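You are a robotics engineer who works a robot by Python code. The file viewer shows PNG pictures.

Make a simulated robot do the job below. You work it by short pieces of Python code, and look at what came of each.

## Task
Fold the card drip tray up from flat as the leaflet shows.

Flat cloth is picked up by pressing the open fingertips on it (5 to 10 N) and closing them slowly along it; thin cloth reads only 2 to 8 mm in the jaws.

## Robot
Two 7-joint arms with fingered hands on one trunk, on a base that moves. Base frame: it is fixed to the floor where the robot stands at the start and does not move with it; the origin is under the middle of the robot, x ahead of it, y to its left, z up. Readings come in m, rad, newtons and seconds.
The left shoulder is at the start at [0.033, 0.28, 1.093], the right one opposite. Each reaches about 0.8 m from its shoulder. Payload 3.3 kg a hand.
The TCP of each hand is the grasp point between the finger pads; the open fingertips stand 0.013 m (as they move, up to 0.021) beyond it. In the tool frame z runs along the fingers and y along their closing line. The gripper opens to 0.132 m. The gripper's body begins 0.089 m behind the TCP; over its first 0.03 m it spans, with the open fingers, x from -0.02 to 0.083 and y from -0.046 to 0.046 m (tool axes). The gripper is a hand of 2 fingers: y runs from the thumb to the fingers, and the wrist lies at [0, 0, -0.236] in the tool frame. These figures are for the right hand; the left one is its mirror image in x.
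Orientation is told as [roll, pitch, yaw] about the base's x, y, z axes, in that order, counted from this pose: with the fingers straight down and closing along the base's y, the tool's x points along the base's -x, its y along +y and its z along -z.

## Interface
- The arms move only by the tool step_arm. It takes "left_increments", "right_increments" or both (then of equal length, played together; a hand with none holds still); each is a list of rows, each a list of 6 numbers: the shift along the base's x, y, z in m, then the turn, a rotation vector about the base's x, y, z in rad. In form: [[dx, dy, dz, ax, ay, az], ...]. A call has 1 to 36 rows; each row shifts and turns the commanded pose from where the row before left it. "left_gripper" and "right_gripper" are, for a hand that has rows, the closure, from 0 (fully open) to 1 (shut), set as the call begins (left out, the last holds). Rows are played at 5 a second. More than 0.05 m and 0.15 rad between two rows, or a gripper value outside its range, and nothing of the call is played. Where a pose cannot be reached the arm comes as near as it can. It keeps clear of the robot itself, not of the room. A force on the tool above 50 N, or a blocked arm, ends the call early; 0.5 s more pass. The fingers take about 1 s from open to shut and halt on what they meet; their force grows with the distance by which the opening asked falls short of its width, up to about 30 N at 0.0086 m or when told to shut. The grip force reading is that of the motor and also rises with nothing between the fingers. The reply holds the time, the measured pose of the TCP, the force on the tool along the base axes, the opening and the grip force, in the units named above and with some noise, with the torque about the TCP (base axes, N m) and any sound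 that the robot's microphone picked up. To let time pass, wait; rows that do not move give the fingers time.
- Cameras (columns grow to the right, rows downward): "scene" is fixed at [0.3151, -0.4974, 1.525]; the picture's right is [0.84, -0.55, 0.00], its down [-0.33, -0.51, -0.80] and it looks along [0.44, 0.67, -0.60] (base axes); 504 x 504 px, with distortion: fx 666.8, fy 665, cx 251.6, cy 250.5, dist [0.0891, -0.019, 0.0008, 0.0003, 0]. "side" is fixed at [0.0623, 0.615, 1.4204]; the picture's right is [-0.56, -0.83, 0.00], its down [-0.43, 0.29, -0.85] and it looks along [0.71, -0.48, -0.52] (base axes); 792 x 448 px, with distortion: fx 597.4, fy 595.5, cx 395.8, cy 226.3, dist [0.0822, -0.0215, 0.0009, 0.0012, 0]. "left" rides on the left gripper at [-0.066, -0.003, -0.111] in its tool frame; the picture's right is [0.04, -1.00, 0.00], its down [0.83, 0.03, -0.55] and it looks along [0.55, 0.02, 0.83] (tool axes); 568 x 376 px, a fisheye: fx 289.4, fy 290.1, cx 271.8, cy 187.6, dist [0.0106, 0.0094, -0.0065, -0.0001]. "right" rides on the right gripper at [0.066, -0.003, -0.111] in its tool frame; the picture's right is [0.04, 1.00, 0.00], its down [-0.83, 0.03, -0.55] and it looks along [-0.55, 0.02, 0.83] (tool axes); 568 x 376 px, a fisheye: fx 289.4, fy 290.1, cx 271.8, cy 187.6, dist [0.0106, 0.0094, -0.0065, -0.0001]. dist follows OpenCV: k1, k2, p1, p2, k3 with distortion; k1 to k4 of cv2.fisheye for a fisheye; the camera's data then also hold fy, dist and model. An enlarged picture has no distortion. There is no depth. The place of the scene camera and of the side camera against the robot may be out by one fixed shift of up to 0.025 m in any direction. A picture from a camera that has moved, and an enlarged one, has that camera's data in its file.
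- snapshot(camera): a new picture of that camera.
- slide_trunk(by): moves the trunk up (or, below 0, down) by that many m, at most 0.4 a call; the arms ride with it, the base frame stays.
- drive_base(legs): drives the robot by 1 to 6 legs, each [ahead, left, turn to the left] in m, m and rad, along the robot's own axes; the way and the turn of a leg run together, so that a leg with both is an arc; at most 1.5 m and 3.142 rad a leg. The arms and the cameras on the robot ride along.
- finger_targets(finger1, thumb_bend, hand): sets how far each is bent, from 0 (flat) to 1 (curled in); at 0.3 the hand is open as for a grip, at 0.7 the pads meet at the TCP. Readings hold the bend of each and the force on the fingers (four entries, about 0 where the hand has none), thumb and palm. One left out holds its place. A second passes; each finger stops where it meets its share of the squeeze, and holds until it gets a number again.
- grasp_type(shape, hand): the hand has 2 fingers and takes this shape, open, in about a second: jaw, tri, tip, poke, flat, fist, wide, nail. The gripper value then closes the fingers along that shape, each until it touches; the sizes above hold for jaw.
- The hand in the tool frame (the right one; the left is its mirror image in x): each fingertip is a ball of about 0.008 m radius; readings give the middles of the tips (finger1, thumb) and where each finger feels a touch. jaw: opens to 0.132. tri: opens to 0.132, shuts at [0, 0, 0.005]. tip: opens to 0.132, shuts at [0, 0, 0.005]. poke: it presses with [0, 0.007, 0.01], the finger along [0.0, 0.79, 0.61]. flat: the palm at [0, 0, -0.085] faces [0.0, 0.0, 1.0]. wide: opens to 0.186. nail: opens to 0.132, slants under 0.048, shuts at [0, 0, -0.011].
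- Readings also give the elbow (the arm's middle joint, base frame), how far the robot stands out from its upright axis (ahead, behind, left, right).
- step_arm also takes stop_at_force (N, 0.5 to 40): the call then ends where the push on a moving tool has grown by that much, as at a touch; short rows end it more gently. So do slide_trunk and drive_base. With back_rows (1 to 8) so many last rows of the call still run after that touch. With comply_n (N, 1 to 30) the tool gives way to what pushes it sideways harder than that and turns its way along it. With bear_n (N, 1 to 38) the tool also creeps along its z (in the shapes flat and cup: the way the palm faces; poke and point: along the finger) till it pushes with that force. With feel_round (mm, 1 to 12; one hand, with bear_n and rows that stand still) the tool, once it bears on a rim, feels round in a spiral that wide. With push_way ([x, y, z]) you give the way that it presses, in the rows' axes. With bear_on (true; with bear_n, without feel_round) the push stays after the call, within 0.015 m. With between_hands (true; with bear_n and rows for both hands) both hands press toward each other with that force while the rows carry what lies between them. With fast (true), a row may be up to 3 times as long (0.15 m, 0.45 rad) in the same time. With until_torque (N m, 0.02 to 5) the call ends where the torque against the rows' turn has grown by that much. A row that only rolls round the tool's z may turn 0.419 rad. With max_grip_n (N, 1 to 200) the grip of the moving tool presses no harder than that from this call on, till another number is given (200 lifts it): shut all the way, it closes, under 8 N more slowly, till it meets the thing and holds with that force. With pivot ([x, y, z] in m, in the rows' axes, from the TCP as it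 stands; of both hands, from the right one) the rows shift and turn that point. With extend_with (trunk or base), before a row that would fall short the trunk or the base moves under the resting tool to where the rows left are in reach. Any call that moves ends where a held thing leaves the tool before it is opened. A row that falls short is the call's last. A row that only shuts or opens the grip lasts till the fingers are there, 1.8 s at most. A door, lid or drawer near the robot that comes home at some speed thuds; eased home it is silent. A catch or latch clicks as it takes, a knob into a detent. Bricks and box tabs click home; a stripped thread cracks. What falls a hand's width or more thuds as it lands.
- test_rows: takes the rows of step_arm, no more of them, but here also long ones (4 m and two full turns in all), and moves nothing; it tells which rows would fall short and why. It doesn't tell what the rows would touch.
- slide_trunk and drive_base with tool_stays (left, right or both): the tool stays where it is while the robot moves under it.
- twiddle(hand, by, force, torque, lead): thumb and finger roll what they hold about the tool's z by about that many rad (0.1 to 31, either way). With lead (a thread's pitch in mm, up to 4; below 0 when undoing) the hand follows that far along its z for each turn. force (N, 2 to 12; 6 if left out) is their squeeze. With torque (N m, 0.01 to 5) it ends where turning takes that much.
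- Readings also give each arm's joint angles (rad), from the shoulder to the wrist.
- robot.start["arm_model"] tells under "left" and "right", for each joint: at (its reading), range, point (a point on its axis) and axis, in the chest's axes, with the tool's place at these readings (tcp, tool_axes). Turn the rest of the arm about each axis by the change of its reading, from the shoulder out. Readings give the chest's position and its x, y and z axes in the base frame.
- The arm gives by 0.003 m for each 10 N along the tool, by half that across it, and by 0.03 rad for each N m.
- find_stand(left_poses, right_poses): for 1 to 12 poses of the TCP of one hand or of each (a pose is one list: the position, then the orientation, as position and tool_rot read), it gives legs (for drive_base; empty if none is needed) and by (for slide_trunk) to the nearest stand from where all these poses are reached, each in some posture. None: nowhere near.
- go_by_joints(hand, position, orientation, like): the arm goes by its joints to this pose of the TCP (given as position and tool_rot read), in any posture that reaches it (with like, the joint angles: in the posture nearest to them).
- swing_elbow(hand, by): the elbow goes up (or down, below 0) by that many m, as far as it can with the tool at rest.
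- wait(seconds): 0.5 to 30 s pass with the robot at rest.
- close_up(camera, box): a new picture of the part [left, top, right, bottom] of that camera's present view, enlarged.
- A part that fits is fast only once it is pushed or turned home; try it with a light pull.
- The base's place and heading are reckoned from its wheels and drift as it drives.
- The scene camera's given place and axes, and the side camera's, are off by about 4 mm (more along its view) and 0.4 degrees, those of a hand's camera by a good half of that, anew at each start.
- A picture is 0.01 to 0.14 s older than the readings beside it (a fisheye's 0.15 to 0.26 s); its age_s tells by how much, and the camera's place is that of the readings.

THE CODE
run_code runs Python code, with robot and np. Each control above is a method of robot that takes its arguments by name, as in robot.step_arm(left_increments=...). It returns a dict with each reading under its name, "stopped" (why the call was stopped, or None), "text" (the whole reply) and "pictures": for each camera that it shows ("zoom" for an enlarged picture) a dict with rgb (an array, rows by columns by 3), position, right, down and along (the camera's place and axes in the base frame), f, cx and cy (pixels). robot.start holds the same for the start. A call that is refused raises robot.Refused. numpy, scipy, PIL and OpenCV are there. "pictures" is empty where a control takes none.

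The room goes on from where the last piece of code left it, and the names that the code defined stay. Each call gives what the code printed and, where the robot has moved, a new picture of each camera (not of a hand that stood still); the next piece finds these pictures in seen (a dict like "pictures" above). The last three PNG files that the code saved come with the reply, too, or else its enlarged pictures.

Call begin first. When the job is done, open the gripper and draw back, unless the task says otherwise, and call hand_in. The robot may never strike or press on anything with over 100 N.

Request:
begin()

```text
The code runs in /workdir/runs/start0.
t: 0.0
left_position: [0.3315, 0.2415, 1.0757]
left_tool_rot: [-0.001, -0.001, 0.0]
left_wrist_force: [0.1, -0.5, 0.4]
left_moment: [-0.01, -0.01, -0.02]
left_opening: 0.1317
left_finger_force: 0.1
left_shape: jaw
left_bend: [0.3, 0.3]
left_finger forces: [0.1, 0.0, 0.1, 0.1, 0.0, 0.1]
left_fingertips: [[0.0004, 0.0734, 0.0043], [-0.0001, -0.0748, 0.0048]]
left_joint angles: [2.793, 0.417, -2.108, 1.773, -1.461, 1.002, -2.028]
left_elbow: [0.1566, 0.3754, 1.3398]
right_position: [0.2777, -0.0556, 1.1118]
right_tool_rot: [-0.001, 0.001, 0.0]
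right_wrist_force: [-0.1, 0.5, -0.1]
right_moment: [-0.03, 0.0, 0.03]
right_opening: 0.1318
right_finger_force: 0.1
right_shape: jaw
right_bend: [0.3, 0.3]
right_finger forces: [0.0, 0.0, 0.1, 0.0, 0.0, 0.0]
right_fingertips: [[0.0004, 0.0737, 0.0044], [0.0007, -0.0744, 0.0051]]
right_joint angles: [2.805, -0.051, -1.806, 1.466, -1.463, 1.19, 1.433]
right_elbow: [0.1507, -0.2364, 1.357]
trunk travel left (down, up): [-0.375, 0.386]
robot x, y, heading: [-0.0008, 0.0001, 0.002]
stands out: [0.423, 0.28, 0.446, 0.334]
chest position: [0.0166, 0.0008, 1.0934]
chest axes: [[0.9978, -0.0001, -0.0664], [0.0, 1.0, -0.0009], [0.0664, 0.0009, 0.9978]]
at 0 s; pictures: scene, right, left, side
```

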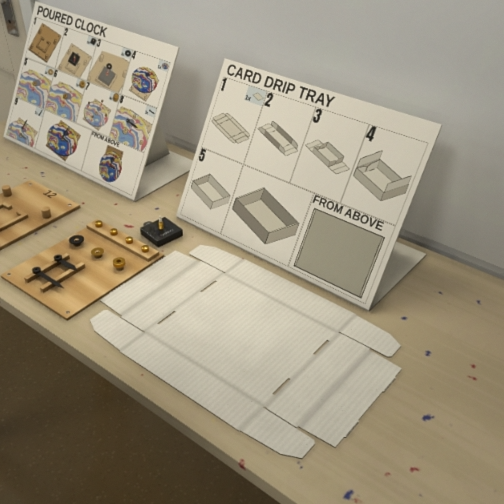

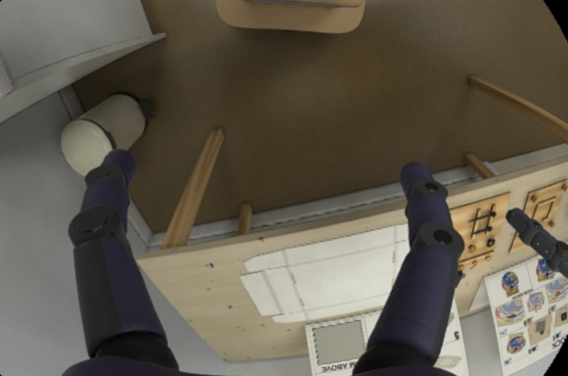

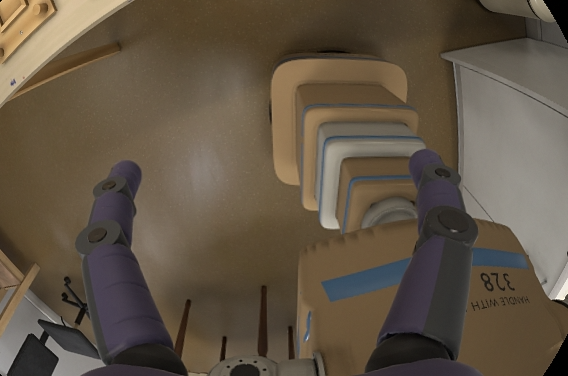

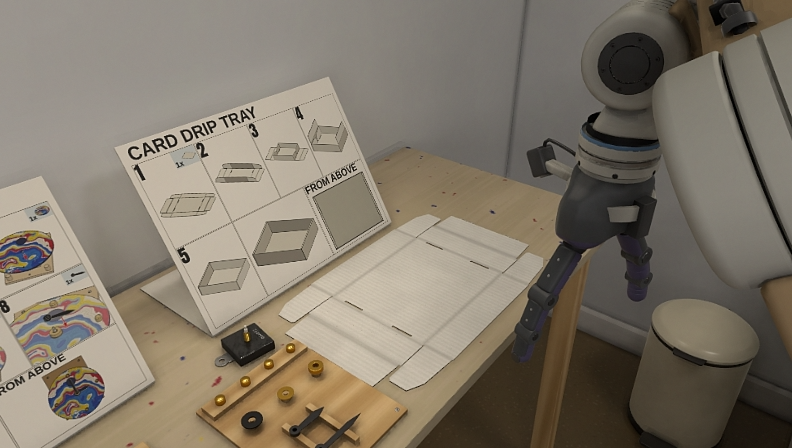

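```python
from PIL import Image
import cv2
def save(p,name):
    Image.fromarray(p['rgb'] if isinstance(p,dict) else p).save(name)
r=robot.close_up(camera='scene',box=[180,60,320,200]); save(r['pictures']['zoom'],'a.png')
print(r['text'][:600]); print(r['pictures']['zoom'].keys(), r['pictures']['zoom']['rgb'].shape)
r=robot.close_up(camera='scene',box=[290,90,430,230]); save(r['pictures']['zoom'],'b.png')
r=robot.close_up(camera='scene',box=[175,140,315,280]); save(r['pictures']['zoom'],'c.png')
print(robot.start.keys())
print(robot.start['arm_model'])
```

```text
3.61 times; it has an f, cx and cy of its own
dict_keys(['position', 'right', 'down', 'along', 'f', 'cx', 'cy', 'age_s', 'rgb']) (504, 504, 3)
dict_keys(['stopped', 'text', 't', 'left_position', 'left_tool_rot', 'left_wrist_force', 'left_moment', 'left_opening', 'left_finger_force', 'left_shape', 'left_bend', 'left_finger forces', 'left_fingertips', 'left_joint angles', 'left_elbow', 'right_position', 'right_tool_rot', 'right_wrist_force', 'right_moment', 'right_opening', 'right_finger_force', 'right_shape', 'right_bend', 'right_finger forces', 'right_fingertips', 'right_joint angles', 'right_elbow', 'trunk travel left (down, up)', 'robot x, y, heading', 'stands out', 'chest position', 'chest axes', 'pictures', 'arm_model'])
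{'left': {'at': [2.7927, 0.41644, -2.10836, 1.77343, -1.46084, 1.00182, -2.02755], 'range': [[-1.15192, 2.96706], [-0.40143, 2.56563], [-2.56563, 2.56563], [0.03491, 2.51327], [-1.46608, 1.46608], [-2.00713, 2.00713], [-3.00197, 3.00197]], 'point': [[0.0167, 0.2132, 0.001], [0.0167, 0.2792, 0.001], [0.0438, 0.3145, 0.0762], [0.124, 0.3745, 0.256], [0.24, 0.2128, 0.276], [0.296, 0.2391, 0.2416], [0.2997, 0.2392, 0.1868]], 'axis': [[0.0001, -1.0, -0.0009], [-0.9407, -0.0004, 0.3392], [-0.3102, -0.4037, -0.8607], [0.7377, 0.4688, -0.4857], [-0.4245, -0.2373, -0.8738], [-0.4408, 0.8971, -0.0294], [-0.0685, -0.0009, 0.9976]], 'slides': [False, False, False, False, False, False, False], 'tcp': [0.3122, 0.2394, 0.0058], 'tool_axes': [[-0.9976, -0.0009, -0.0685], [-0.0009, 1.0, 0.0009], [0.0685, 0.0009, -0.9976]]}, 'right': {'at': [2.80527, -0.05131, -1.80694, 1.46538, -1.46206, 1.19031, 1.43292], 'range': [[-1.15192, 2.96706], [-0.40143, 2.56563], [-2.56563, 2.56563], [0.03491, 2.51327], [-1.46608, 1.46608], [-2.00713, 2.00713], [-3.00197, 3.00197]], 'point': [[0.0168, -0.2152, 0.0006], [0.0168, -0.2812, 0.0005], [0.0453, -0.2768, 0.083], [0.1178, -0.239, 0.2719], [0.1735, -0.0482, 0.2943], [0.2402, -0.0572, 0.2725], [0.244, -0.0571, 0.2176]], 'axis': [[0.0001, -1.0, -0.0009], [0.9449, 0.0004, -0.3273], [0.3269, 0.0505, 0.9437], [-0.9226, 0.2334, 0.3071], [0.3036, -0.052, 0.9514], [0.1365, 0.9906, 0.0105], [0.0683, 0.0012, -0.9977]], 'slides': [False, False, False, False, False, False, False], 'tcp': [0.2564, -0.0569, 0.0367], 'tool_axes': [[-0.9977, -0.0006, -0.0683], [-0.0007, 1.0, 0.0012], [0.0683, 0.0012, -0.9977]]}}
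at 0 s; pictures: a.png, b.png, c.png
```

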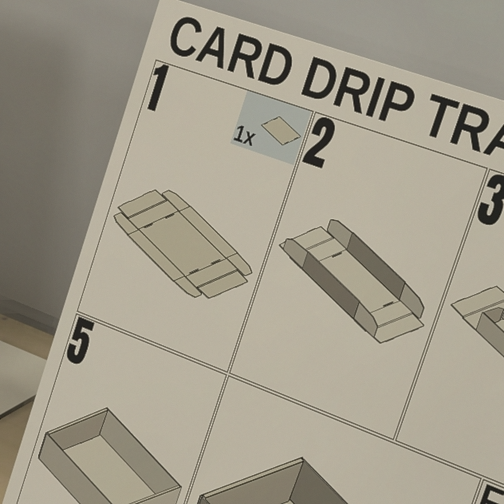

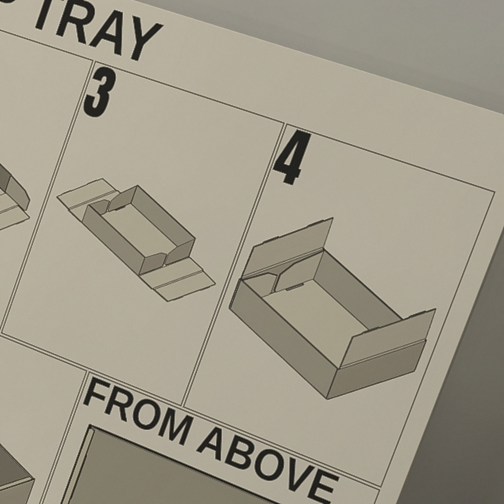

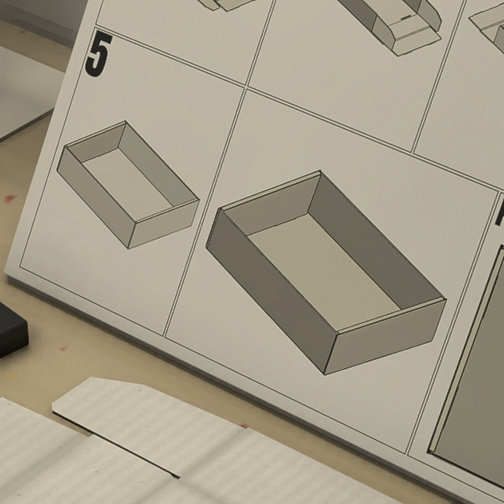

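```python
r=robot.close_up(camera='scene',box=[340,135,424,219]); save(r['pictures']['zoom'],'a.png')
r=robot.close_up(camera='scene',box=[275,110,359,194]); save(r['pictures']['zoom'],'b.png')
r=robot.close_up(camera='scene',box=[280,190,400,310]); save(r['pictures']['zoom'],'c.png')
```

```text
at 0 s; pictures: a.png, b.png, c.png
```

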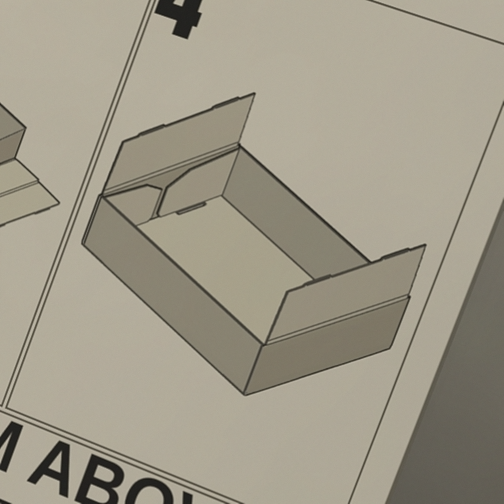

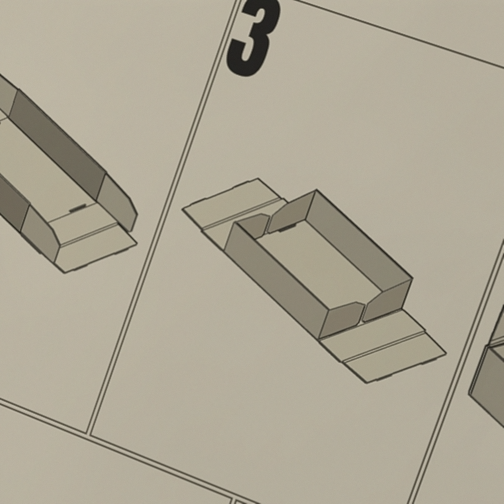

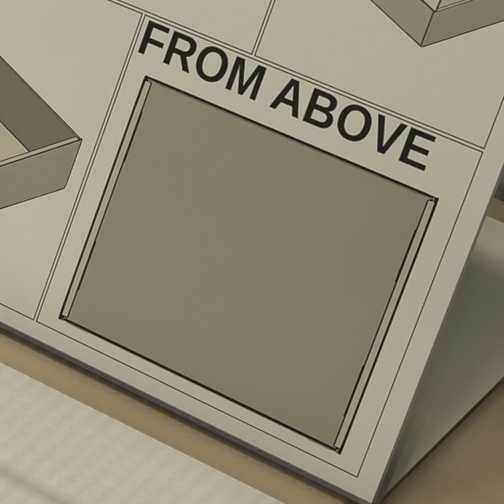

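```python
r=robot.close_up(camera='scene',box=[80,220,260,400]); save(r['pictures']['zoom'],'a.png'); zA=r['pictures']['zoom']
r=robot.close_up(camera='scene',box=[230,290,410,470]); save(r['pictures']['zoom'],'b.png'); zB=r['pictures']['zoom']
r=robot.close_up(camera='side',box=[260,200,560,400]); save(r['pictures']['zoom'],'c.png'); zC=r['pictures']['zoom']
print({k:v for k,v in zC.items() if k!='rgb'}, zC['rgb'].shape)
print({k:v for k,v in robot.start['pictures']['scene'].items() if k!='rgb'})
print({k:v for k,v in robot.start['pictures']['right'].items() if k!='rgb'})
```

```text
{'position': array([0.0623, 0.615 , 1.4204]), 'right': array([-0.5591, -0.8291,  0.    ]), 'down': array([-0.4347,  0.2932, -0.8515]), 'along': array([ 0.706 , -0.4761, -0.5243]), 'f': 1340.0, 'cx': 364.8, 'cy': 59.1, 'age_s': 0.019} (447, 792, 3)
{'position': array([ 0.3151, -0.4974,  1.525 ]), 'right': array([ 0.8374, -0.5465,  0.    ]), 'down': array([-0.3299, -0.5055, -0.7973]), 'along': array([ 0.4357,  0.6677, -0.6036]), 'f': 666.8, 'cx': 251.6, 'cy': 250.5, 'fy': 665.0, 'dist': array([ 0.0891, -0.019 ,  0.0008,  0.0003,  0.    ]), 'model': 'radial', 'age_s': 0.038}
{'position': array([ 0.2125, -0.058 ,  1.2215]), 'right': array([-0.0412,  0.9991, -0.0013]), 'down': array([0.8326, 0.035 , 0.5528]), 'along': array([ 0.5523,  0.0216, -0.8334]), 'f': 289.4, 'cx': 271.8, 'cy': 187.6, 'fy': 290.1, 'dist': array([ 0.0106,  0.0094, -0.0065, -0.0001]), 'model': 'fisheye', 'age_s': 0.205}
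at 0 s; pictures: a.png, b.png, c.png
```

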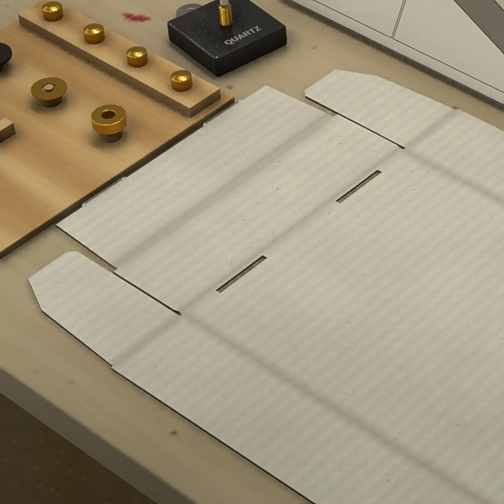

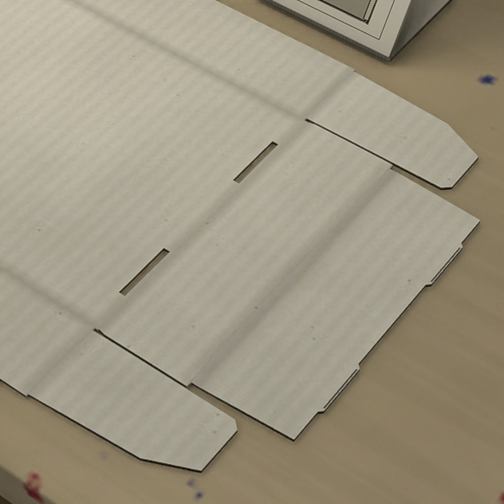

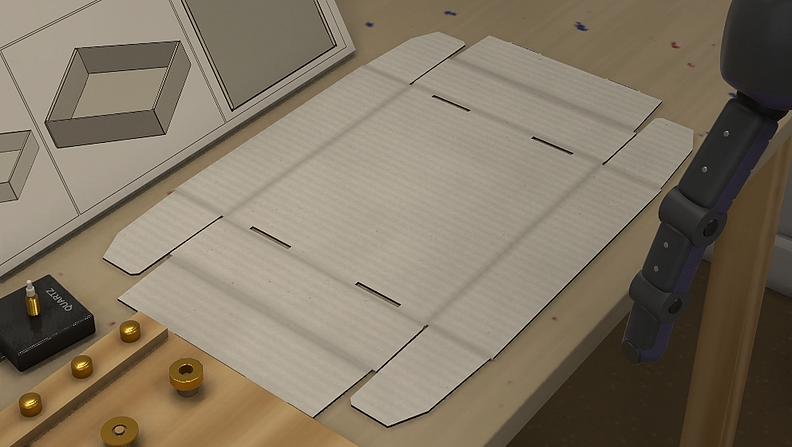

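```python
def ray(p,u,v):
    f=p['f']; fy=p.get('fy',f)
    if 'dist' in p and p.get('dist') is not None:
        K=np.array([[f,0,p['cx']],[0,fy,p['cy']],[0,0,1.]])
        pt=np.array([[[u,v]]],float)
        if p.get('model')=='fisheye':
            x,y=cv2.fisheye.undistortPoints(pt,K,np.array(p['dist'],float))[0,0]
        else:
            x,y=cv2.undistortPoints(pt,K,np.array(p['dist'],float))[0,0]
    else:
        x=(u-p['cx'])/f; y=(v-p['cy'])/fy
    d=np.array(p['along'])+x*np.array(p['right'])+y*np.array(p['down'])
    return np.array(p['position'],float), d/np.linalg.norm(d)
def proj(p,P):
    P=np.atleast_2d(np.array(P,float))-np.array(p['position'])
    c=np.stack([P@np.array(p['right']),P@np.array(p['down']),P@np.array(p['along'])],1)
    f=p['f']; fy=p.get('fy',f)
    if 'dist' in p and p.get('dist') is not None:
        K=np.array([[f,0,p['cx']],[0,fy,p['cy']],[0,0,1.]])
        if p.get('model')=='fisheye':
            o,_=cv2.fisheye.projectPoints(c[:,None,:],np.zeros(3),np.zeros(3),K,np.array(p['dist'],float))
        else:
            o,_=cv2.projectPoints(c[:,None,:],np.zeros(3),np.zeros(3),K,np.array(p['dist'],float))
        return o[:,0,:]
    return np.stack([f*c[:,0]/c[:,2]+p['cx'],fy*c[:,1]/c[:,2]+p['cy']],1)
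def tri(*obs):
    A=np.zeros((3,3));b=np.zeros(3);rs=[]
    for p,u,v in obs:
        o,d=ray(p,u,v);M=np.eye(3)-np.outer(d,d);A+=M;b+=M@o;rs.append((o,M))
    X=np.linalg.solve(A,b)
    return X,[np.linalg.norm(M@(X-o)) for o,M in rs]
def onz(p,u,v,z):
    o,d=ray(p,u,v);return o+d*(z-o[2])/d[2]
np.set_printoptions(precision=4,suppress=True,linewidth=160)
for n,a,b in [('FL',(zA,405,147),(zC,222,217)),('NL',(zA,180,313),(zC,427,326)),('FR',(zB,307,121),(zC,411,84)),('NR',(zB,96,330),(zC,604,164)),
 ('lipRF',(zB,479,220),(zC,489,36)),('lipRN',(zB,295,438),(zC,661,102)),('lipLF',(zA,268,86),(zC,118,299)),('lipLN',(zA,57,227),(zC,316,416))]:
    print(n,*tri(a,b))
```

```text
FL [0.7615 0.269  0.8083] [np.float64(0.0005956237987803043), np.float64(0.0005956237987803184)]
NL [0.5839 0.213  0.8087] [np.float64(0.001278018995789117), np.float64(0.0012780189957888812)]
FR [0.8319 0.0486 0.8074] [np.float64(0.00038637326468700855), np.float64(0.00038637326468673317)]
NR [ 0.655  -0.0082  0.8076] [np.float64(0.0004343275063491506), np.float64(0.00043432750634905)]
lipRF [ 0.8592 -0.0567  0.8071] [np.float64(0.00041561375539069374), np.float64(0.0004156137553904967)]
lipRN [ 0.6962 -0.1093  0.8059] [np.float64(0.00043687891086962243), np.float64(0.0004368789108696911)]
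lipLF [0.7216 0.37   0.8083] [np.float64(0.001466217527797623), np.float64(0.0014662175277977427)]
lipLN [0.5562 0.3159 0.8095] [np.float64(0.0021868851809434303), np.float64(0.0021868851809436368)]
at 0 s; pictures: none, as the robot has not moved
```

```python
FL=np.array([0.7615,0.269]);NL=np.array([0.5839,0.213]);FR=np.array([0.8319,0.0486]);NR=np.array([0.655,-0.0082])
C0=(FL+NL+FR+NR)/4
vv=(FL+NL-FR-NR)/2; uu=(FL+FR-NL-NR)/2
print(C0,np.linalg.norm(uu),np.linalg.norm(vv),np.degrees(np.arctan2(uu[1],uu[0])),np.degrees(np.arctan2(-vv[0],vv[1])))
TH=np.radians(17.65)
def topview(p,C,th,z,half=(0.3,0.3),res=0.0006,grid=0.05):
    # picture: up = +u (far), right = -v
    U=np.array([np.cos(th),np.sin(th)]);V=np.array([-np.sin(th),np.cos(th)])
    H=int(2*half[0]/res);W=int(2*half[1]/res)
    us=half[0]-np.arange(H)*res; vs=half[1]-np.arange(W)*res
    P=C[None,None,:2]+us[:,None,None]*U+vs[None,:,None]*V
    P=np.concatenate([P,np.full((H,W,1),z)],2).reshape(-1,3)
    q=proj(p,P).reshape(H,W,2).astype(np.float32)
    im=cv2.remap(p['rgb'],q[...,0],q[...,1],cv2.INTER_CUBIC)
    if grid:
        for g in np.arange(-1,1.001,grid):
            r=int(round((half[0]-g)/res)); c=int(round((half[1]-g)/res))
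            if 0<=r<H: im[r,::6]=(255,0,0); cv2.putText(im,'%.2f'%g,(0,r),0,0.4,(255,255,0))
            if 0<=c<W: im[::6,c]=(255,0,0); cv2.putText(im,'%.2f'%g,(c,10),0,0.4,(255,255,0))
    return im
S0=robot.start['pictures']
save(topview(S0['scene'],C0,TH,0.808,half=(0.35,0.45),res=0.0008),'a.png')
save(topview(zC,C0,TH,0.808,half=(0.2,0.27),res=0.0005),'b.png')
save(topview(zB,C0,TH,0.808,half=(0.2,0.27),res=0.0005),'c.png')
```

```text
[0.7081 0.1306] 0.18600678079037875 0.23185815167899532 17.650791334238743 17.766795363992856
at 0 s; pictures: a.png, b.png, c.png
```

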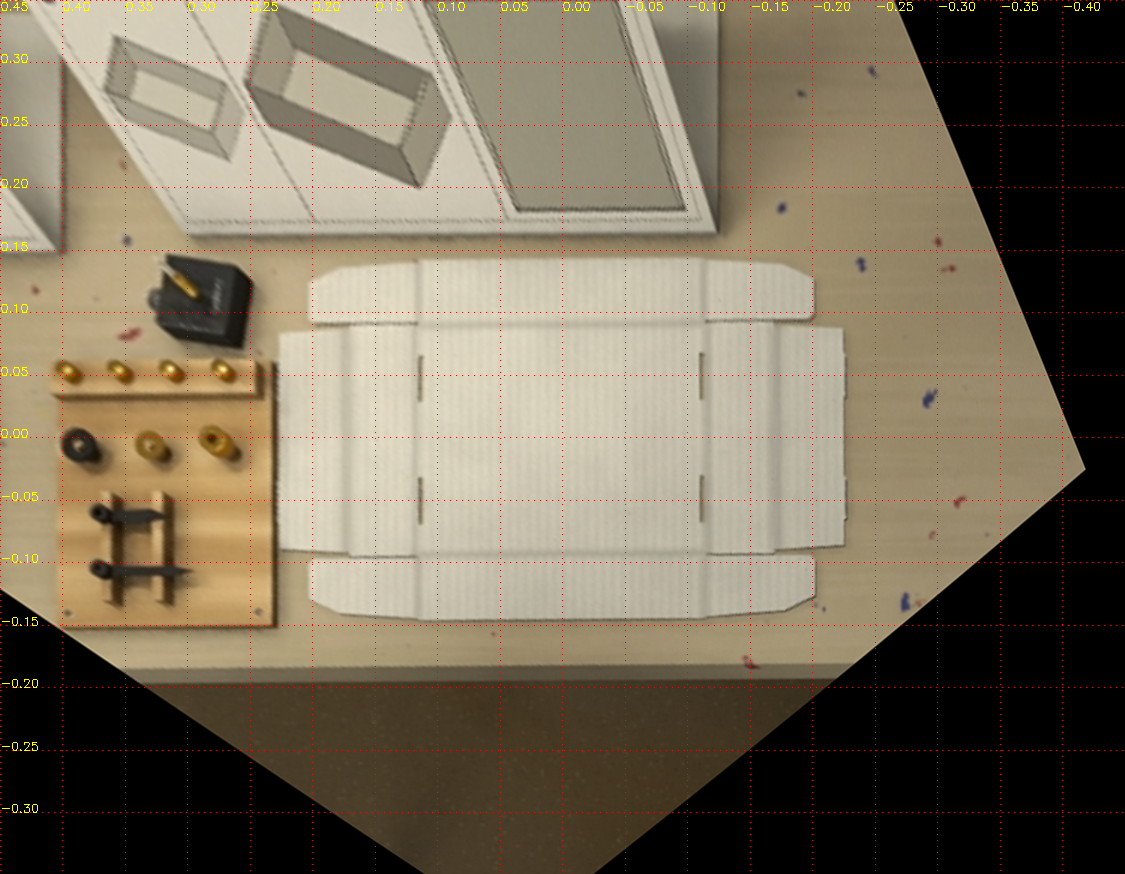

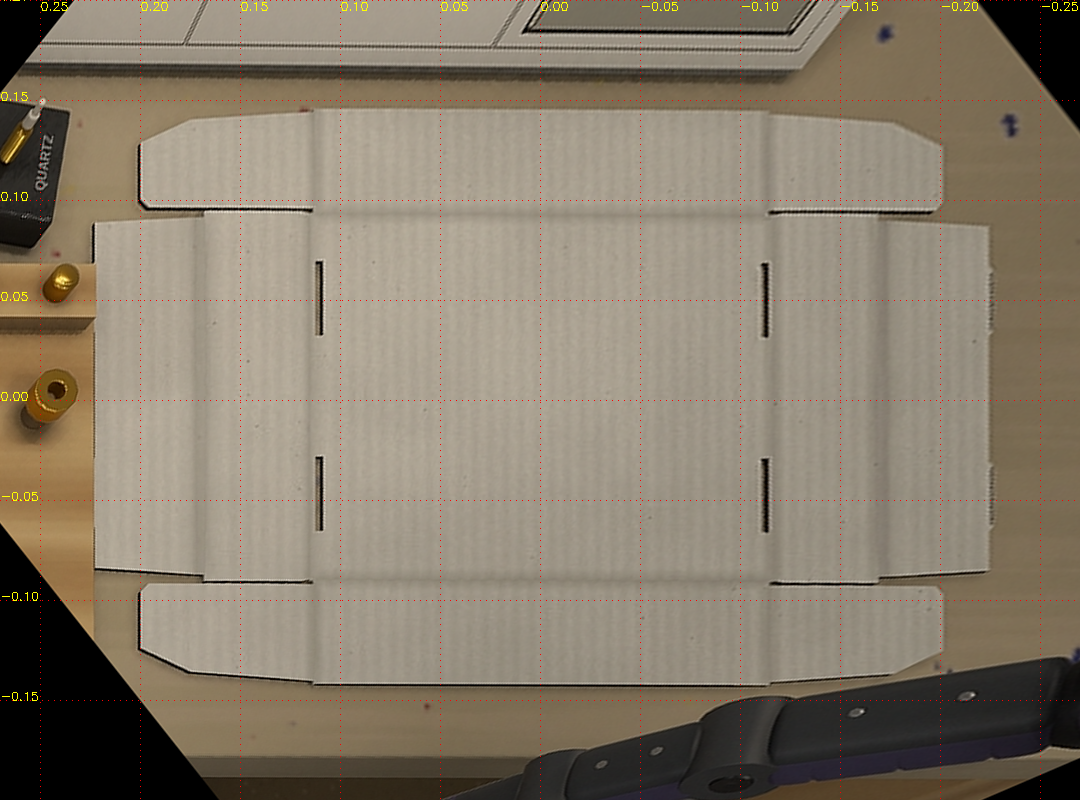

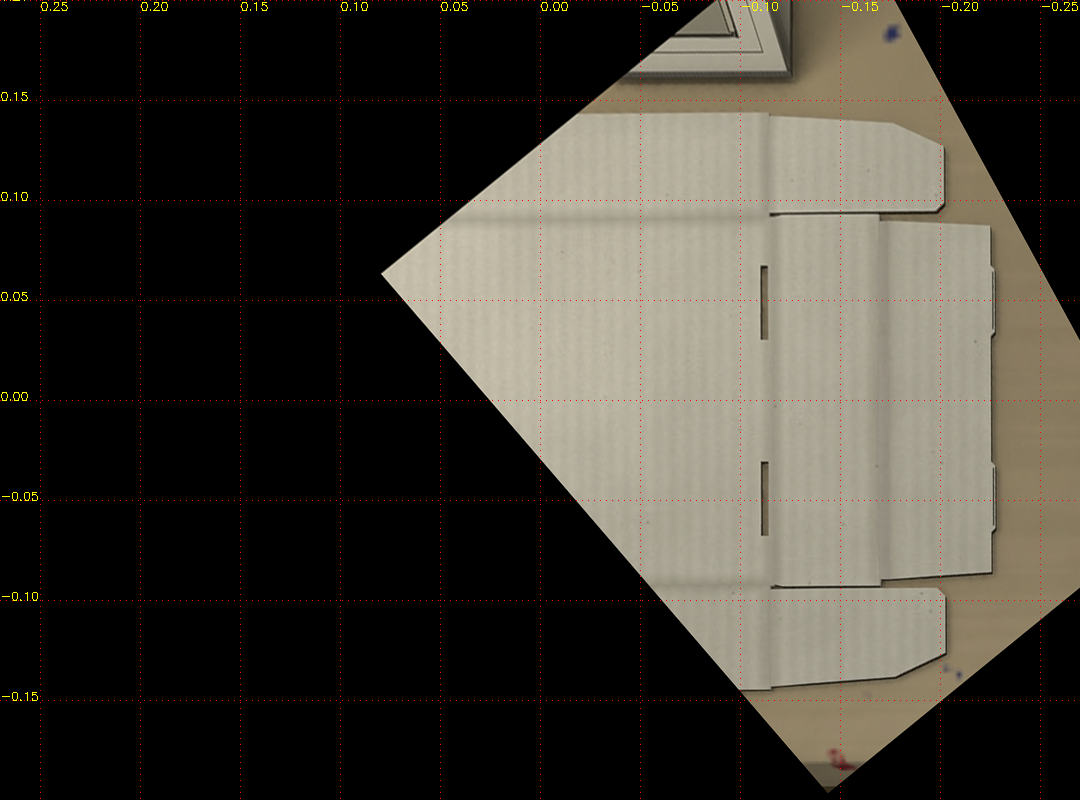

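```python
from scipy.spatial.transform import Rotation as Rot
from scipy.optimize import least_squares
AM=robot.start['arm_model']
R0=np.diag([-1.,1,-1])
def rpy2R(rpy): return Rot.from_euler('xyz',rpy).as_matrix()@R0
def R2rpy(R): return Rot.from_matrix(R@R0.T).as_euler('xyz')
def rv(a,t):
    a=np.array(a,float);a=a/np.linalg.norm(a);K=np.array([[0,-a[2],a[1]],[a[2],0,-a[0]],[-a[1],a[0],0]])
    return np.eye(3)+np.sin(t)*K+(1-np.cos(t))*K@K
def fk(h,q,full=False):
    m=AM[h];R=np.eye(3);t=np.zeros(3);pts=[];axs=[]
    for i in range(7):
        a=np.array(m['axis'][i]);p=np.array(m['point'][i])
        pts.append(R@p+t);axs.append(R@a)
        Ri=rv(a,q[i]-m['at'][i]);t=t+R@(p-Ri@p);R=R@Ri
    P=R@np.array(m['tcp'])+t;T=R@np.array(m['tool_axes']).T
    return (P,T,np.array(pts),np.array(axs)) if full else (P,T)
def ik(h,P,T,q0,it=60):
    lo,hi=np.array(AM[h]['range']).T;q=np.clip(np.array(q0,float),lo+.03,hi-.03)
    for k in range(it):
        p,t,pts,axs=fk(h,q,True)
        e=np.r_[P-p,0.3*Rot.from_matrix(T@t.T).as_rotvec()]
        if np.linalg.norm(e)<3e-4: break
        J=np.r_[np.cross(axs,p-pts).T,0.3*axs.T]
        act=np.ones(7,bool)
        for _ in range(3):
            Ja=J*act
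            dq=Ja.T@np.linalg.solve(Ja@Ja.T+1e-4*np.eye(6),e)
            bad=((q<=lo+.031)&(dq<0))|((q>=hi-.031)&(dq>0))
            if not bad.any():break
            act&=~bad
        s=np.abs(dq).max()
        if s>0.4:dq*=0.4/s
        q=np.clip(q+dq,lo+.03,hi-.03)
    return q,np.linalg.norm(e)
s=robot.start
Rc=np.array(s['chest axes']).T;pc=np.array(s['chest position'])
for h in('left','right'):
    p,t,pts,axs=fk(h,s[h+'_joint angles'],True);print(h,Rc@p+pc,R2rpy(Rc@t),'\n',pts@Rc.T+pc)
r=robot.close_up(camera='side',box=[480,100,720,380]); save(r['pictures']['zoom'],'a.png')
print(robot.find_stand(left_poses=[[0.66,0.22,0.82,0,0,0.3],[0.78,0.26,0.82,0,0,0.3]],right_poses=[[0.68,-0.05,0.82,0,0,0.3],[0.8,0.0,0.82,0,0,0.3]]))
```

```text
left [0.3285 0.2401 1.0785] [-0.0009 -0.0026  0.0007] 
 [[0.0333 0.214  1.0931]
 [0.0333 0.28   1.093 ]
 [0.0653 0.3154 1.1662]
 [0.1572 0.3757 1.3403]
 [0.2743 0.214  1.3529]
 [0.3279 0.2402 1.3148]
 [0.328  0.2402 1.2599]]
right [ 0.2747 -0.0562  1.113 ] [ 0.     -0.0017  0.0006] 
 [[ 0.0334 -0.2144  1.0931]
 [ 0.0334 -0.2804  1.093 ]
 [ 0.0673 -0.276   1.1735]
 [ 0.1522 -0.2381  1.3571]
 [ 0.2091 -0.0472  1.3756]
 [ 0.2742 -0.0562  1.3494]
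 [ 0.2744 -0.0562  1.2943]]
{'stopped': None, 'text': 'legs: [[0.375, 0.075, 0.0]]\nby: 0.0', 'legs': [[0.375, 0.075, 0.0]], 'by': 0.0, 'pictures': {}}
at 0 s; pictures: scene, side, a.png
```

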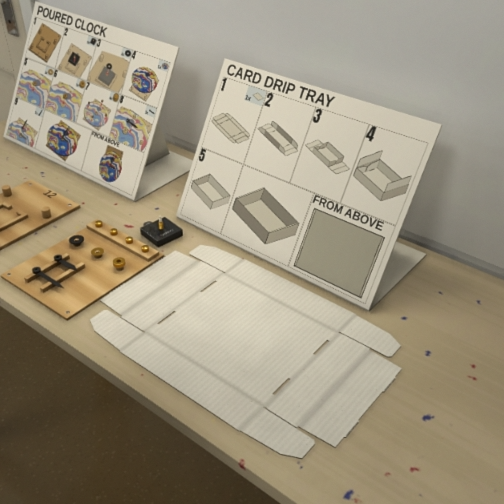

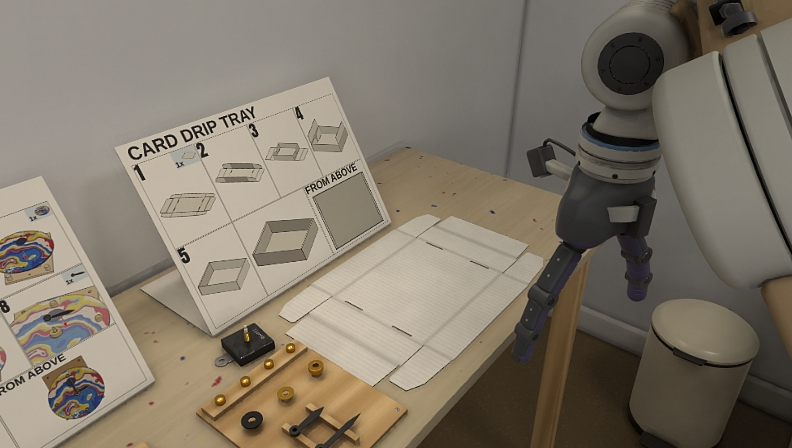

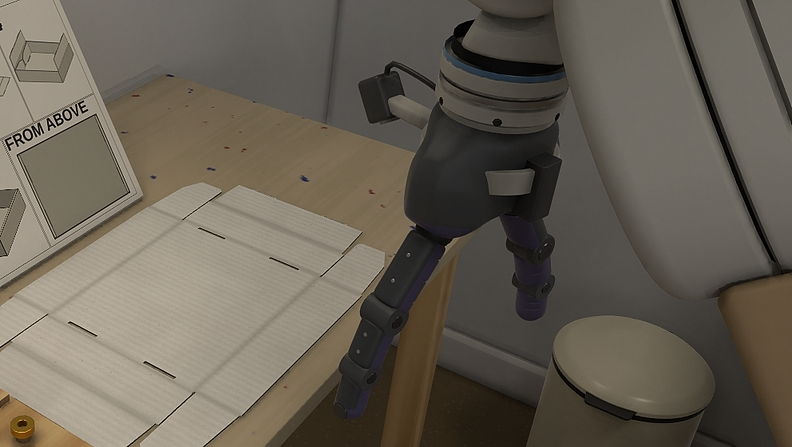

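```python
import time
rng=np.random.default_rng(0)
def reach(h,P,T,dz,n=6):
    # P in robot frame
    pcz=pc+np.array([0,0,dz])
    Pc=Rc.T@(P-pcz);Tc=Rc.T@T
    lo,hi=np.array(AM[h]['range']).T;out=[]
    for k in range(n):
        q0=np.array(AM[h]['at']) if k==0 else rng.uniform(lo,hi)
        q,e=ik(h,Pc,Tc,q0,40)
        if e<1e-3: out.append(q)
    return out
t0=time.time()
for dz in(0,0.12,0.24):
    print('dz',dz)
    for x in(0.35,0.42,0.5,0.58):
        row=[]
        for y in(0.15,0.05,-0.05,-0.15):
            s_=''
            for roll,pitch in((0,0),(0.5,0),(0,-0.5),(0.5,-0.5)):
                s_+=str(len(reach('right',np.array([x,y,0.83]),rpy2R([roll,pitch,0]),dz,4)))
            row.append(s_)
        print(x,row)
print(time.time()-t0)
```

```text
dz 0
0.35 ['0102', '0102', '2222', '1330']
0.42 ['0101', '0112', '1222', '1312']
0.5 ['0002', '0211', '2222', '1213']
0.58 ['0000', '0001', '0121', '0123']
dz 0.12
0.35 ['0301', '0202', '2121', '1311']
0.42 ['0002', '0132', '3232', '3123']
0.5 ['0001', '0212', '0232', '2222']
0.58 ['0000', '0002', '0032', '0023']
dz 0.24
0.35 ['0001', '0342', '2111', '3223']
0.42 ['0004', '0422', '3223', '2321']
0.5 ['0000', '0003', '0032', '1314']
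0.58 ['0000', '0000', '0003', '0033']
7.246535539627075
at 0 s; pictures: none, as the robot has not moved
```

```python
ST={}
def upd(r):
    ST.update({k:v for k,v in r.items() if k not in('pictures',)})
    return r
upd(robot.start)
r=upd(robot.slide_trunk(by=0.08))
r=upd(robot.drive_base(legs=[[0,0,0.306],[0.204,-0.13,0]]))
print(r['text'])
```

```text
t: 4.9
left_position: [0.4782, 0.2652, 1.1557]
left_tool_rot: [-0.002, 0.001, 0.292]
left_wrist_force: [-0.1, 0.4, 1.0]
left_moment: [0.0, 0.0, 0.01]
left_opening: 0.1317
left_finger_force: 0.0
left_shape: jaw
left_bend: [0.3, 0.3]
left_finger forces: [0.0, 0.1, 0.0, 0.0, 0.0, 0.0]
left_fingertips: [[0.0004, 0.0734, 0.0043], [-0.0001, -0.0748, 0.0048]]
left_joint angles: [2.747, 0.403, -2.124, 1.744, -1.459, 0.998, -2.051]
left_elbow: [0.2693, 0.3394, 1.4198]
right_position: [0.5126, -0.0324, 1.1894]
right_tool_rot: [-0.001, 0.003, 0.294]
right_wrist_force: [0.3, 0.4, 0.0]
right_moment: [-0.01, 0.0, 0.0]
right_opening: 0.1318
right_finger_force: 0.0
right_shape: jaw
right_bend: [0.3, 0.3]
right_finger forces: [0.0, 0.0, 0.1, 0.0, 0.0, 0.0]
right_fingertips: [[0.0004, 0.0737, 0.0044], [0.0007, -0.0744, 0.0051]]
right_joint angles: [2.772, -0.065, -1.84, 1.442, -1.457, 1.197, 1.405]
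right_elbow: [0.4375, -0.2445, 1.4368]
trunk travel left (down, up): [-0.455, 0.306]
robot x, y, heading: [0.2264, -0.0627, 0.294]
stands out: [0.424, 0.311, 0.443, 0.335]
chest position: [0.2389, -0.0573, 1.1739]
chest axes: [[0.9568, 0.2885, -0.0348], [-0.2887, 0.9574, -0.0007], [0.0331, 0.0107, 0.9994]]
at 5 s; pictures: scene, right, left, side
```

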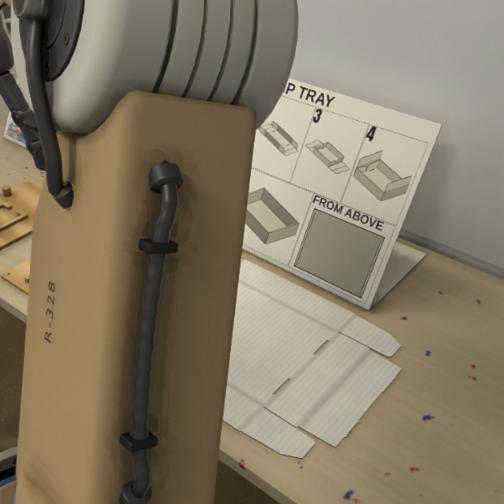

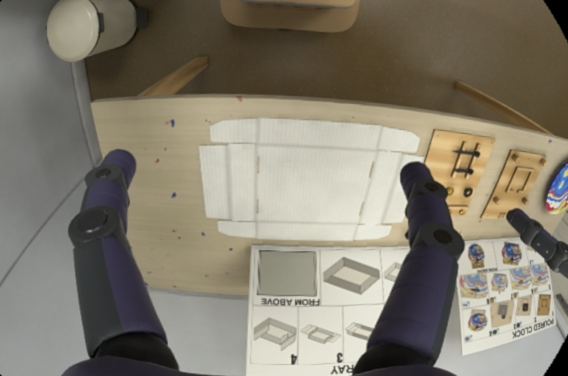

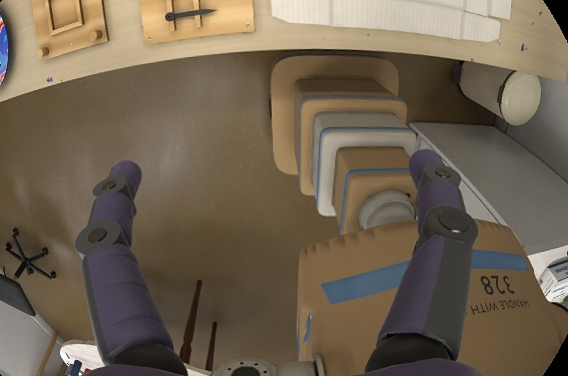

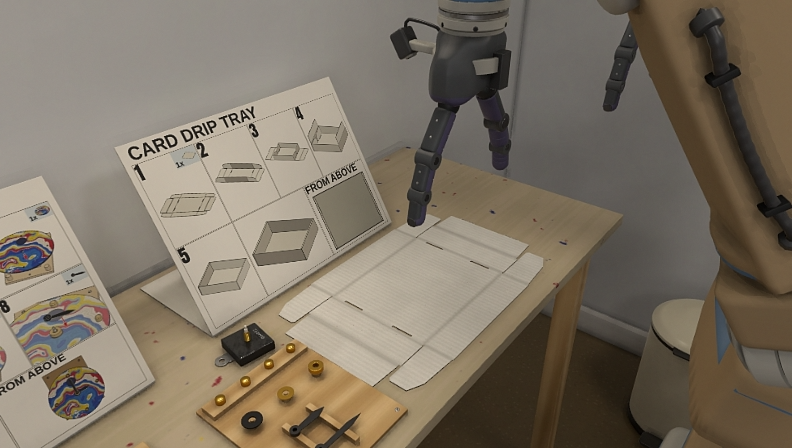

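```python
U=np.array([np.cos(TH),np.sin(TH),0]);V=np.array([-np.sin(TH),np.cos(TH),0]);Z=np.array([0,0,1.])
RW=np.stack([U,V,Z],1); OW=np.array([C0[0],C0[1],0.808])
def toB(p): return OW+RW@np.array(p,float)
def toW(p): return RW.T@(np.array(p,float)-OW)
def Rw(r=0,p=0,y=0): return rpy2R(np.radians([r,p,y]))   # orientation in W frame
def pose(h): return toW(ST[h+'_position']), RW.T@rpy2R(ST[h+'_tool_rot'])
def tips(h):
    p,R=pose(h); return [p+R@np.array(t) for t in ST[h+'_fingertips']]
def show(hs=('left','right')):
    for h in hs:
        p,R=pose(h)
        print(h,'p',p,'rpy',np.degrees(R2rpy(R)).round(1),'F',(RW.T@np.array(ST[h+'_wrist_force'])).round(1),'open',ST[h+'_opening'],'ff',ST[h+'_finger forces'],'\n    tips',*tips(h),'q',ST[h+'_joint angles'])
    if ST.get('stopped'): print('STOPPED',ST['stopped'])
    for l in ST['text'].split('\n'):
        k=l.split(':')[0]
        if k not in robot.start: print('  >>',l)
def rows_for(h,wps,step,rstep):
    p,R=pose(h);segs=[]
    for P,T in wps:
        P=p if P is None else np.array(P,float);T=R if T is None else T
        segs.append((P-p,Rot.from_matrix(T@R.T).as_rotvec()));p,R=P,T
    return segs
def plan(L,Rr,step,rstep):
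    S={h:rows_for(h,w,step,rstep) for h,w in(('left',L),('right',Rr)) if w is not None}
    n=len(next(iter(S.values())));out={h:[] for h in S}
    for i in range(n):
        k=max(max(1,int(np.ceil(np.linalg.norm(S[h][i][0])/step-1e-6)),int(np.ceil(np.linalg.norm(S[h][i][1])/rstep-1e-6))) for h in S)
        for h in S:
            d,w=S[h][i];out[h]+=[list(np.r_[RW@d/k,RW@w/k])]*k
    return out
def mv(L=None,R=None,step=0.025,rstep=0.1,gl=None,gr=None,hold=0,test=False,**kw):
    if isinstance(L,tuple):L=[L]
    if isinstance(R,tuple):R=[R]
    out=plan(L,R,step,rstep)
    for h in out: out[h]=out[h]+[[0.]*6]*hold
    n=len(next(iter(out.values())))
    if test:
        return robot.test_rows(**{h+'_increments':out[h][:36] for h in out})['text']
    for i in range(0,n,36):
        a={h+'_increments':out[h][i:i+36] for h in out}
        if i==0:
            if gl is not None:a['left_gripper']=gl
            if gr is not None:a['right_gripper']=gr
        r=upd(robot.step_arm(**a,**kw))
        if r['stopped']:break
    return r
def grip(h,g,n=5,**kw):
    return upd(robot.step_arm(**{h+'_increments':[[0.]*6]*n,h+'_gripper':g},**kw))
def zoomW(cam,P,half,name=None,pic=None):
    pic=pic or robot.snapshot(camera=cam)['pictures'][cam]
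    u,v=proj(pic,toB(P))[0];H,W=pic['rgb'].shape[:2]
    hv=half*H/W
    u=np.clip(u,half,W-half);v=np.clip(v,hv,H-hv)
    z=robot.close_up(camera=cam,box=[int(u-half),int(v-hv),int(u+half),int(v+hv)])['pictures']['zoom']
    if name:save(z,name)
    return z
r=upd(robot.grasp_type(shape='nail',hand='left')); print(ST['left_fingertips'],ST['left_opening'],ST['left_bend'])
r=grip('left',0.75); print(ST['left_fingertips'],ST['left_opening'],ST['left_bend'])
show()
z=zoomW('side',pose('left')[0]+[0,0,0.03],130,'a.png')
z=zoomW('left',pose('left')[0],110,'b.png')
```

```text
[[0.0004, 0.0734, 0.0043], [-0.0001, -0.0748, 0.0048]] 0.1317 [0.3, 0.3]
[[-0.0001, 0.0238, -0.0114], [0.0002, -0.0248, -0.0108]] 0.0321 [0.65, 0.49]
left p [-0.1803  0.1972  0.3491] rpy [-0.1  0.1 -0.9] F [-0.3 -1.2  0.3] open 0.0321 ff [0.1, 0.1, 0.0, 0.0, 0.0, 0.0] 
    tips [-0.1798  0.2211  0.3605] [-0.1808  0.1725  0.3599] q [2.751, 0.403, -2.121, 1.747, -1.461, 1.0, -2.047]
right p [-0.2371 -0.0968  0.3833] rpy [-0.1  0.1 -0.8] F [-0.3  0.3 -0.3] open 0.1318 ff [0.1, 0.0, 0.0, 0.0, 0.0, 0.1] 
    tips [-0.2364 -0.0231  0.3788] [-0.2388 -0.1712  0.3783] q [2.772, -0.065, -1.838, 1.442, -1.457, 1.197, 1.407]
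  >> left_mean force: [-0.24, -0.04, 0.09]
  >> right_mean force: [-0.05, -0.08, -0.05]
  >> left joints allow a turn about the tool's z of: [1.047, -5.061]
at 9 s; pictures: scene, left, side, a.png, b.png
```

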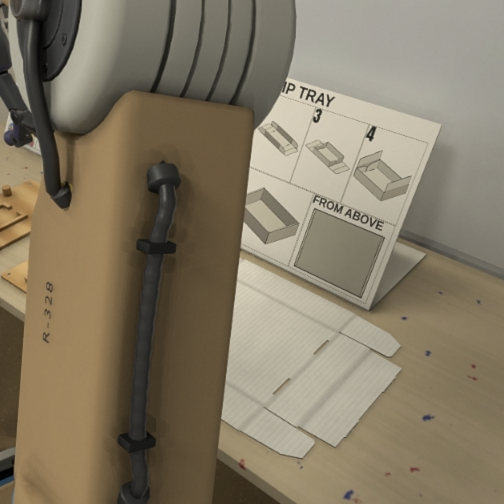

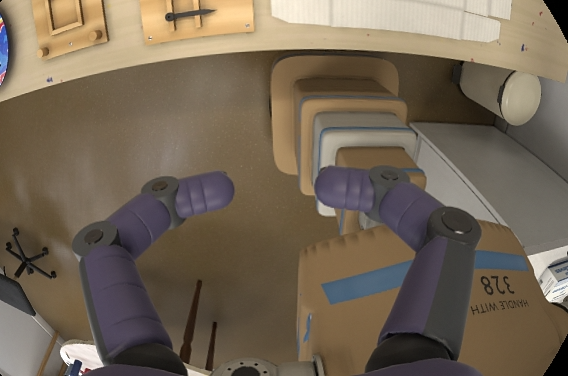

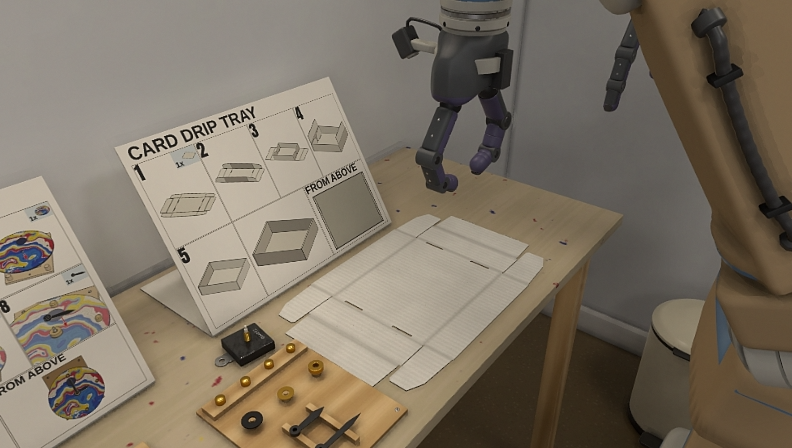

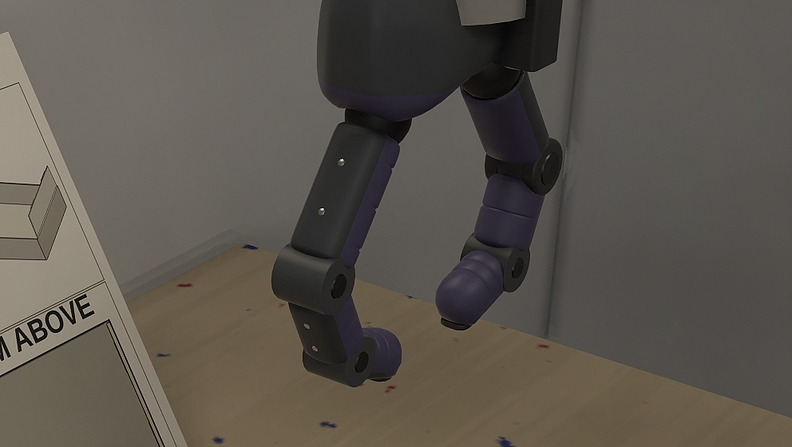

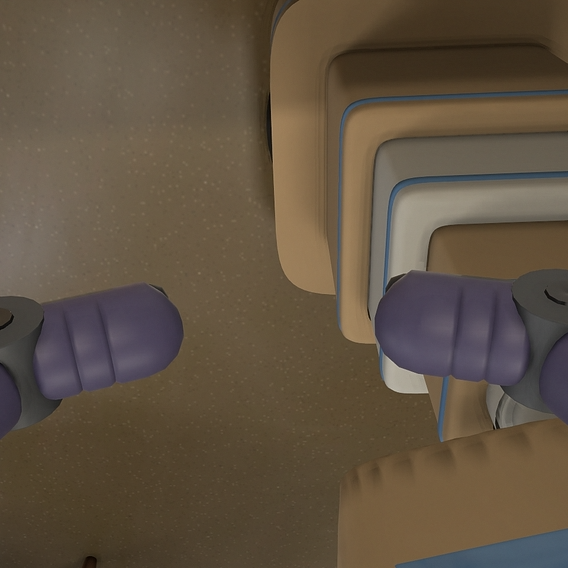

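```python
def chestW():
    return toW(ST['chest position']), RW.T@np.array(ST['chest axes']).T
def sols(h,P,T,n=25,dz=0):
    c,Rc_=chestW();c=c+[0,0,dz]
    Pc=Rc_.T@(np.array(P)-c);Tc=Rc_.T@T
    lo,hi=np.array(AM[h]['range']).T;out=[]
    for k in range(n):
        q0=np.array(ST[h+'_joint angles']) if k==0 else rng.uniform(lo,hi)
        q,e=ik(h,Pc,Tc,q0,50)
        if e<1e-3:
            el=Rc_@fk(h,q,True)[2][3]+c
            out.append((min((q-lo).min(),(hi-q).min()),q,el,k))
    out.sort(key=lambda x:-x[0]);return out
def Ro(yaw,roll=0,pitch=0):
    # yaw first about z, then lean about W x (roll), then W y (pitch)
    return rv([0,1,0],np.radians(pitch))@rv([1,0,0],np.radians(roll))@rv([0,0,1],np.radians(yaw))@R0
print(chestW())
for h,P,T in(('right',[-0.05,-0.1,0.02],Ro(90,20)),('right',[-0.05,-0.1,0.02],Ro(90,0)),('left',[-0.05,0.05,0.02],Ro(90,-20)),('left',[-0.05,0.05,0.02],Ro(90,0))):
    print(h)
    for m,q,el,k in sols(h,P,T)[:8]: print(round(m,2),q.round(2),el.round(2),k)
```

```text
(array([-0.5038, -0.0364,  0.3648]), array([[ 0.9993,  0.0151,  0.0344],
       [-0.0151,  0.9999,  0.0004],
       [-0.0344, -0.0009,  0.9994]]))
right
0.54 [ 1.67  0.13 -2.    1.19 -0.87  0.36 -0.41] [-0.2  -0.34  0.37] 22
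0.37 [ 1.75  0.1  -2.2   1.25 -0.67  0.44 -0.26] [-0.2  -0.33  0.39] 0
0.23 [ 1.46  0.14 -1.54  1.05 -1.24  0.1  -0.69] [-0.2  -0.34  0.33] 9
0.22 [ 1.46  0.14 -1.53  1.04 -1.25  0.1  -0.7 ] [-0.2  -0.34  0.32] 13
0.1 [ 1.86  0.02 -2.46  1.3  -0.36  0.51 -0.05] [-0.2  -0.31  0.42] 10
0.07 [ 0.71 -0.33 -0.22  1.25  0.65 -1.93  2.9 ] [-0.3  -0.22  0.17] 24
0.06 [ 0.7  -0.34 -0.2   1.26  0.59 -1.93  2.94] [-0.3  -0.22  0.17] 12
0.05 [ 0.7  -0.34 -0.19  1.27  0.57 -1.93  2.95] [-0.3  -0.22  0.17] 16
right
0.13 [ 1.68 -0.27 -2.13  0.77 -1.2   0.47 -0.48] [-0.22 -0.22  0.37] 18
0.12 [ 1.61 -0.28 -1.96  0.62 -1.34  0.32 -0.65] [-0.22 -0.22  0.36] 3
0.08 [ 1.84 -0.3  -2.49  1.   -0.76  0.67 -0.1 ] [-0.22 -0.22  0.41] 0
0.06 [ 0.8  -0.32 -0.43  1.12  0.22 -1.94 -2.84] [-0.28 -0.22  0.19] 8
0.05 [ 0.79 -0.35 -0.27  1.12 -0.17 -1.94 -2.56] [-0.28 -0.21  0.19] 14
0.04 [ 0.89 -0.32 -0.64  0.97  0.86 -1.96  2.96] [-0.27 -0.21  0.21] 13
0.03 [ 0.89 -0.32 -0.64  0.97  0.85 -1.96  2.97] [-0.27 -0.21  0.21] 10
0.03 [ 1.85 -0.31 -2.54  1.03 -0.69  0.69 -0.04] [-0.22 -0.22  0.41] 21
left
0.57 [ 1.66  0.26 -1.96  1.29 -0.9   0.32 -0.43] [-0.19  0.29  0.37] 0
0.38 [ 1.56  0.28 -1.74  1.24 -1.09  0.21 -0.56] [-0.2   0.29  0.35] 24
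0.28 [ 1.49  0.28 -1.61  1.2  -1.19  0.13 -0.63] [-0.2   0.29  0.33] 13
0.19 [ 1.85  0.17 -2.38  1.38 -0.48  0.45 -0.16] [-0.2   0.27  0.42] 21
0.04 [ 1.33  0.25 -1.23  1.09 -1.43 -0.12 -0.8 ] [-0.2   0.28  0.3 ] 9
0.03 [ 0.64 -0.37  0.11  1.41 -0.05 -1.97 -2.97] [-0.31  0.14  0.16] 2
0.03 [ 0.64 -0.37  0.11  1.41 -0.04 -1.97 -2.97] [-0.31  0.14  0.16] 16
left
0.3 [ 1.74 -0.1  -2.14  1.02 -1.13  0.41 -0.38] [-0.2   0.18  0.39] 0
0.28 [ 1.78 -0.12 -2.24  1.07 -1.02  0.47 -0.29] [-0.2   0.18  0.4 ] 18
0.18 [ 1.66 -0.09 -1.96  0.94 -1.28  0.28 -0.5 ] [-0.2   0.19  0.37] 5
0.04 [ 1.58 -0.08 -1.75  0.83 -1.42  0.1  -0.63] [-0.2   0.19  0.35] 6
0.04 [ 1.57 -0.08 -1.74  0.83 -1.43  0.09 -0.63] [-0.2   0.19  0.35] 12
0.03 [ 1.57 -0.08 -1.74  0.83 -1.43  0.09 -0.64] [-0.2   0.19  0.35] 3
at 9 s; pictures: none, as the robot has not moved
```

```python
r=upd(robot.grasp_type(shape='jaw',hand='left'))
L=([-0.10,0.10,0.16],Ro(90,-15)); Rr=([-0.10,-0.13,0.16],Ro(90,15))
print(mv(L,Rr,test=True))
r=mv(L,Rr,gl=0.0,gr=0.0,hold=2); show()
```

```text
every row is in reach
left fingertips at the last pose, as now bent (base frame): [[0.513, 0.172, 0.962], [0.653, 0.216, 0.962]]
right fingertips at the last pose, as now bent (base frame): [[0.581, -0.046, 0.964], [0.722, -0.001, 0.964]]
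left p [-0.1     0.0979  0.1593] rpy [ 0.2 15.2 90.3] F [ 0.1  0.8 -0.4] open 0.1318 ff [0.1, 0.0, 0.0, 0.0, 0.1, 0.0] 
    tips [-0.1741  0.0965  0.1548] [-0.0259  0.0963  0.1545] q [2.066, 0.461, -1.915, 1.738, -1.094, 0.45, -0.195]
right p [-0.1    -0.1301  0.1604] rpy [ -0.1 -15.   90.1] F [-0.2  0.2  1. ] open 0.1318 ff [0.1, 0.0, 0.0, 0.0, 0.0, 0.0] 
    tips [-0.1737 -0.1295  0.156 ] [-0.0256 -0.1293  0.1554] q [2.217, 0.227, -2.178, 1.682, -0.749, 0.562, -0.01]
  >> left_mean force: [-0.07, -0.09, -0.26]
  >> right_mean force: [-0.06, -0.01, -0.17]
  >> left joints allow a turn about the tool's z of: [2.967, -3.316]
  >> right joints allow a turn about the tool's z of: [3.316, -3.142]
at 15 s; pictures: scene, right, left, side
```

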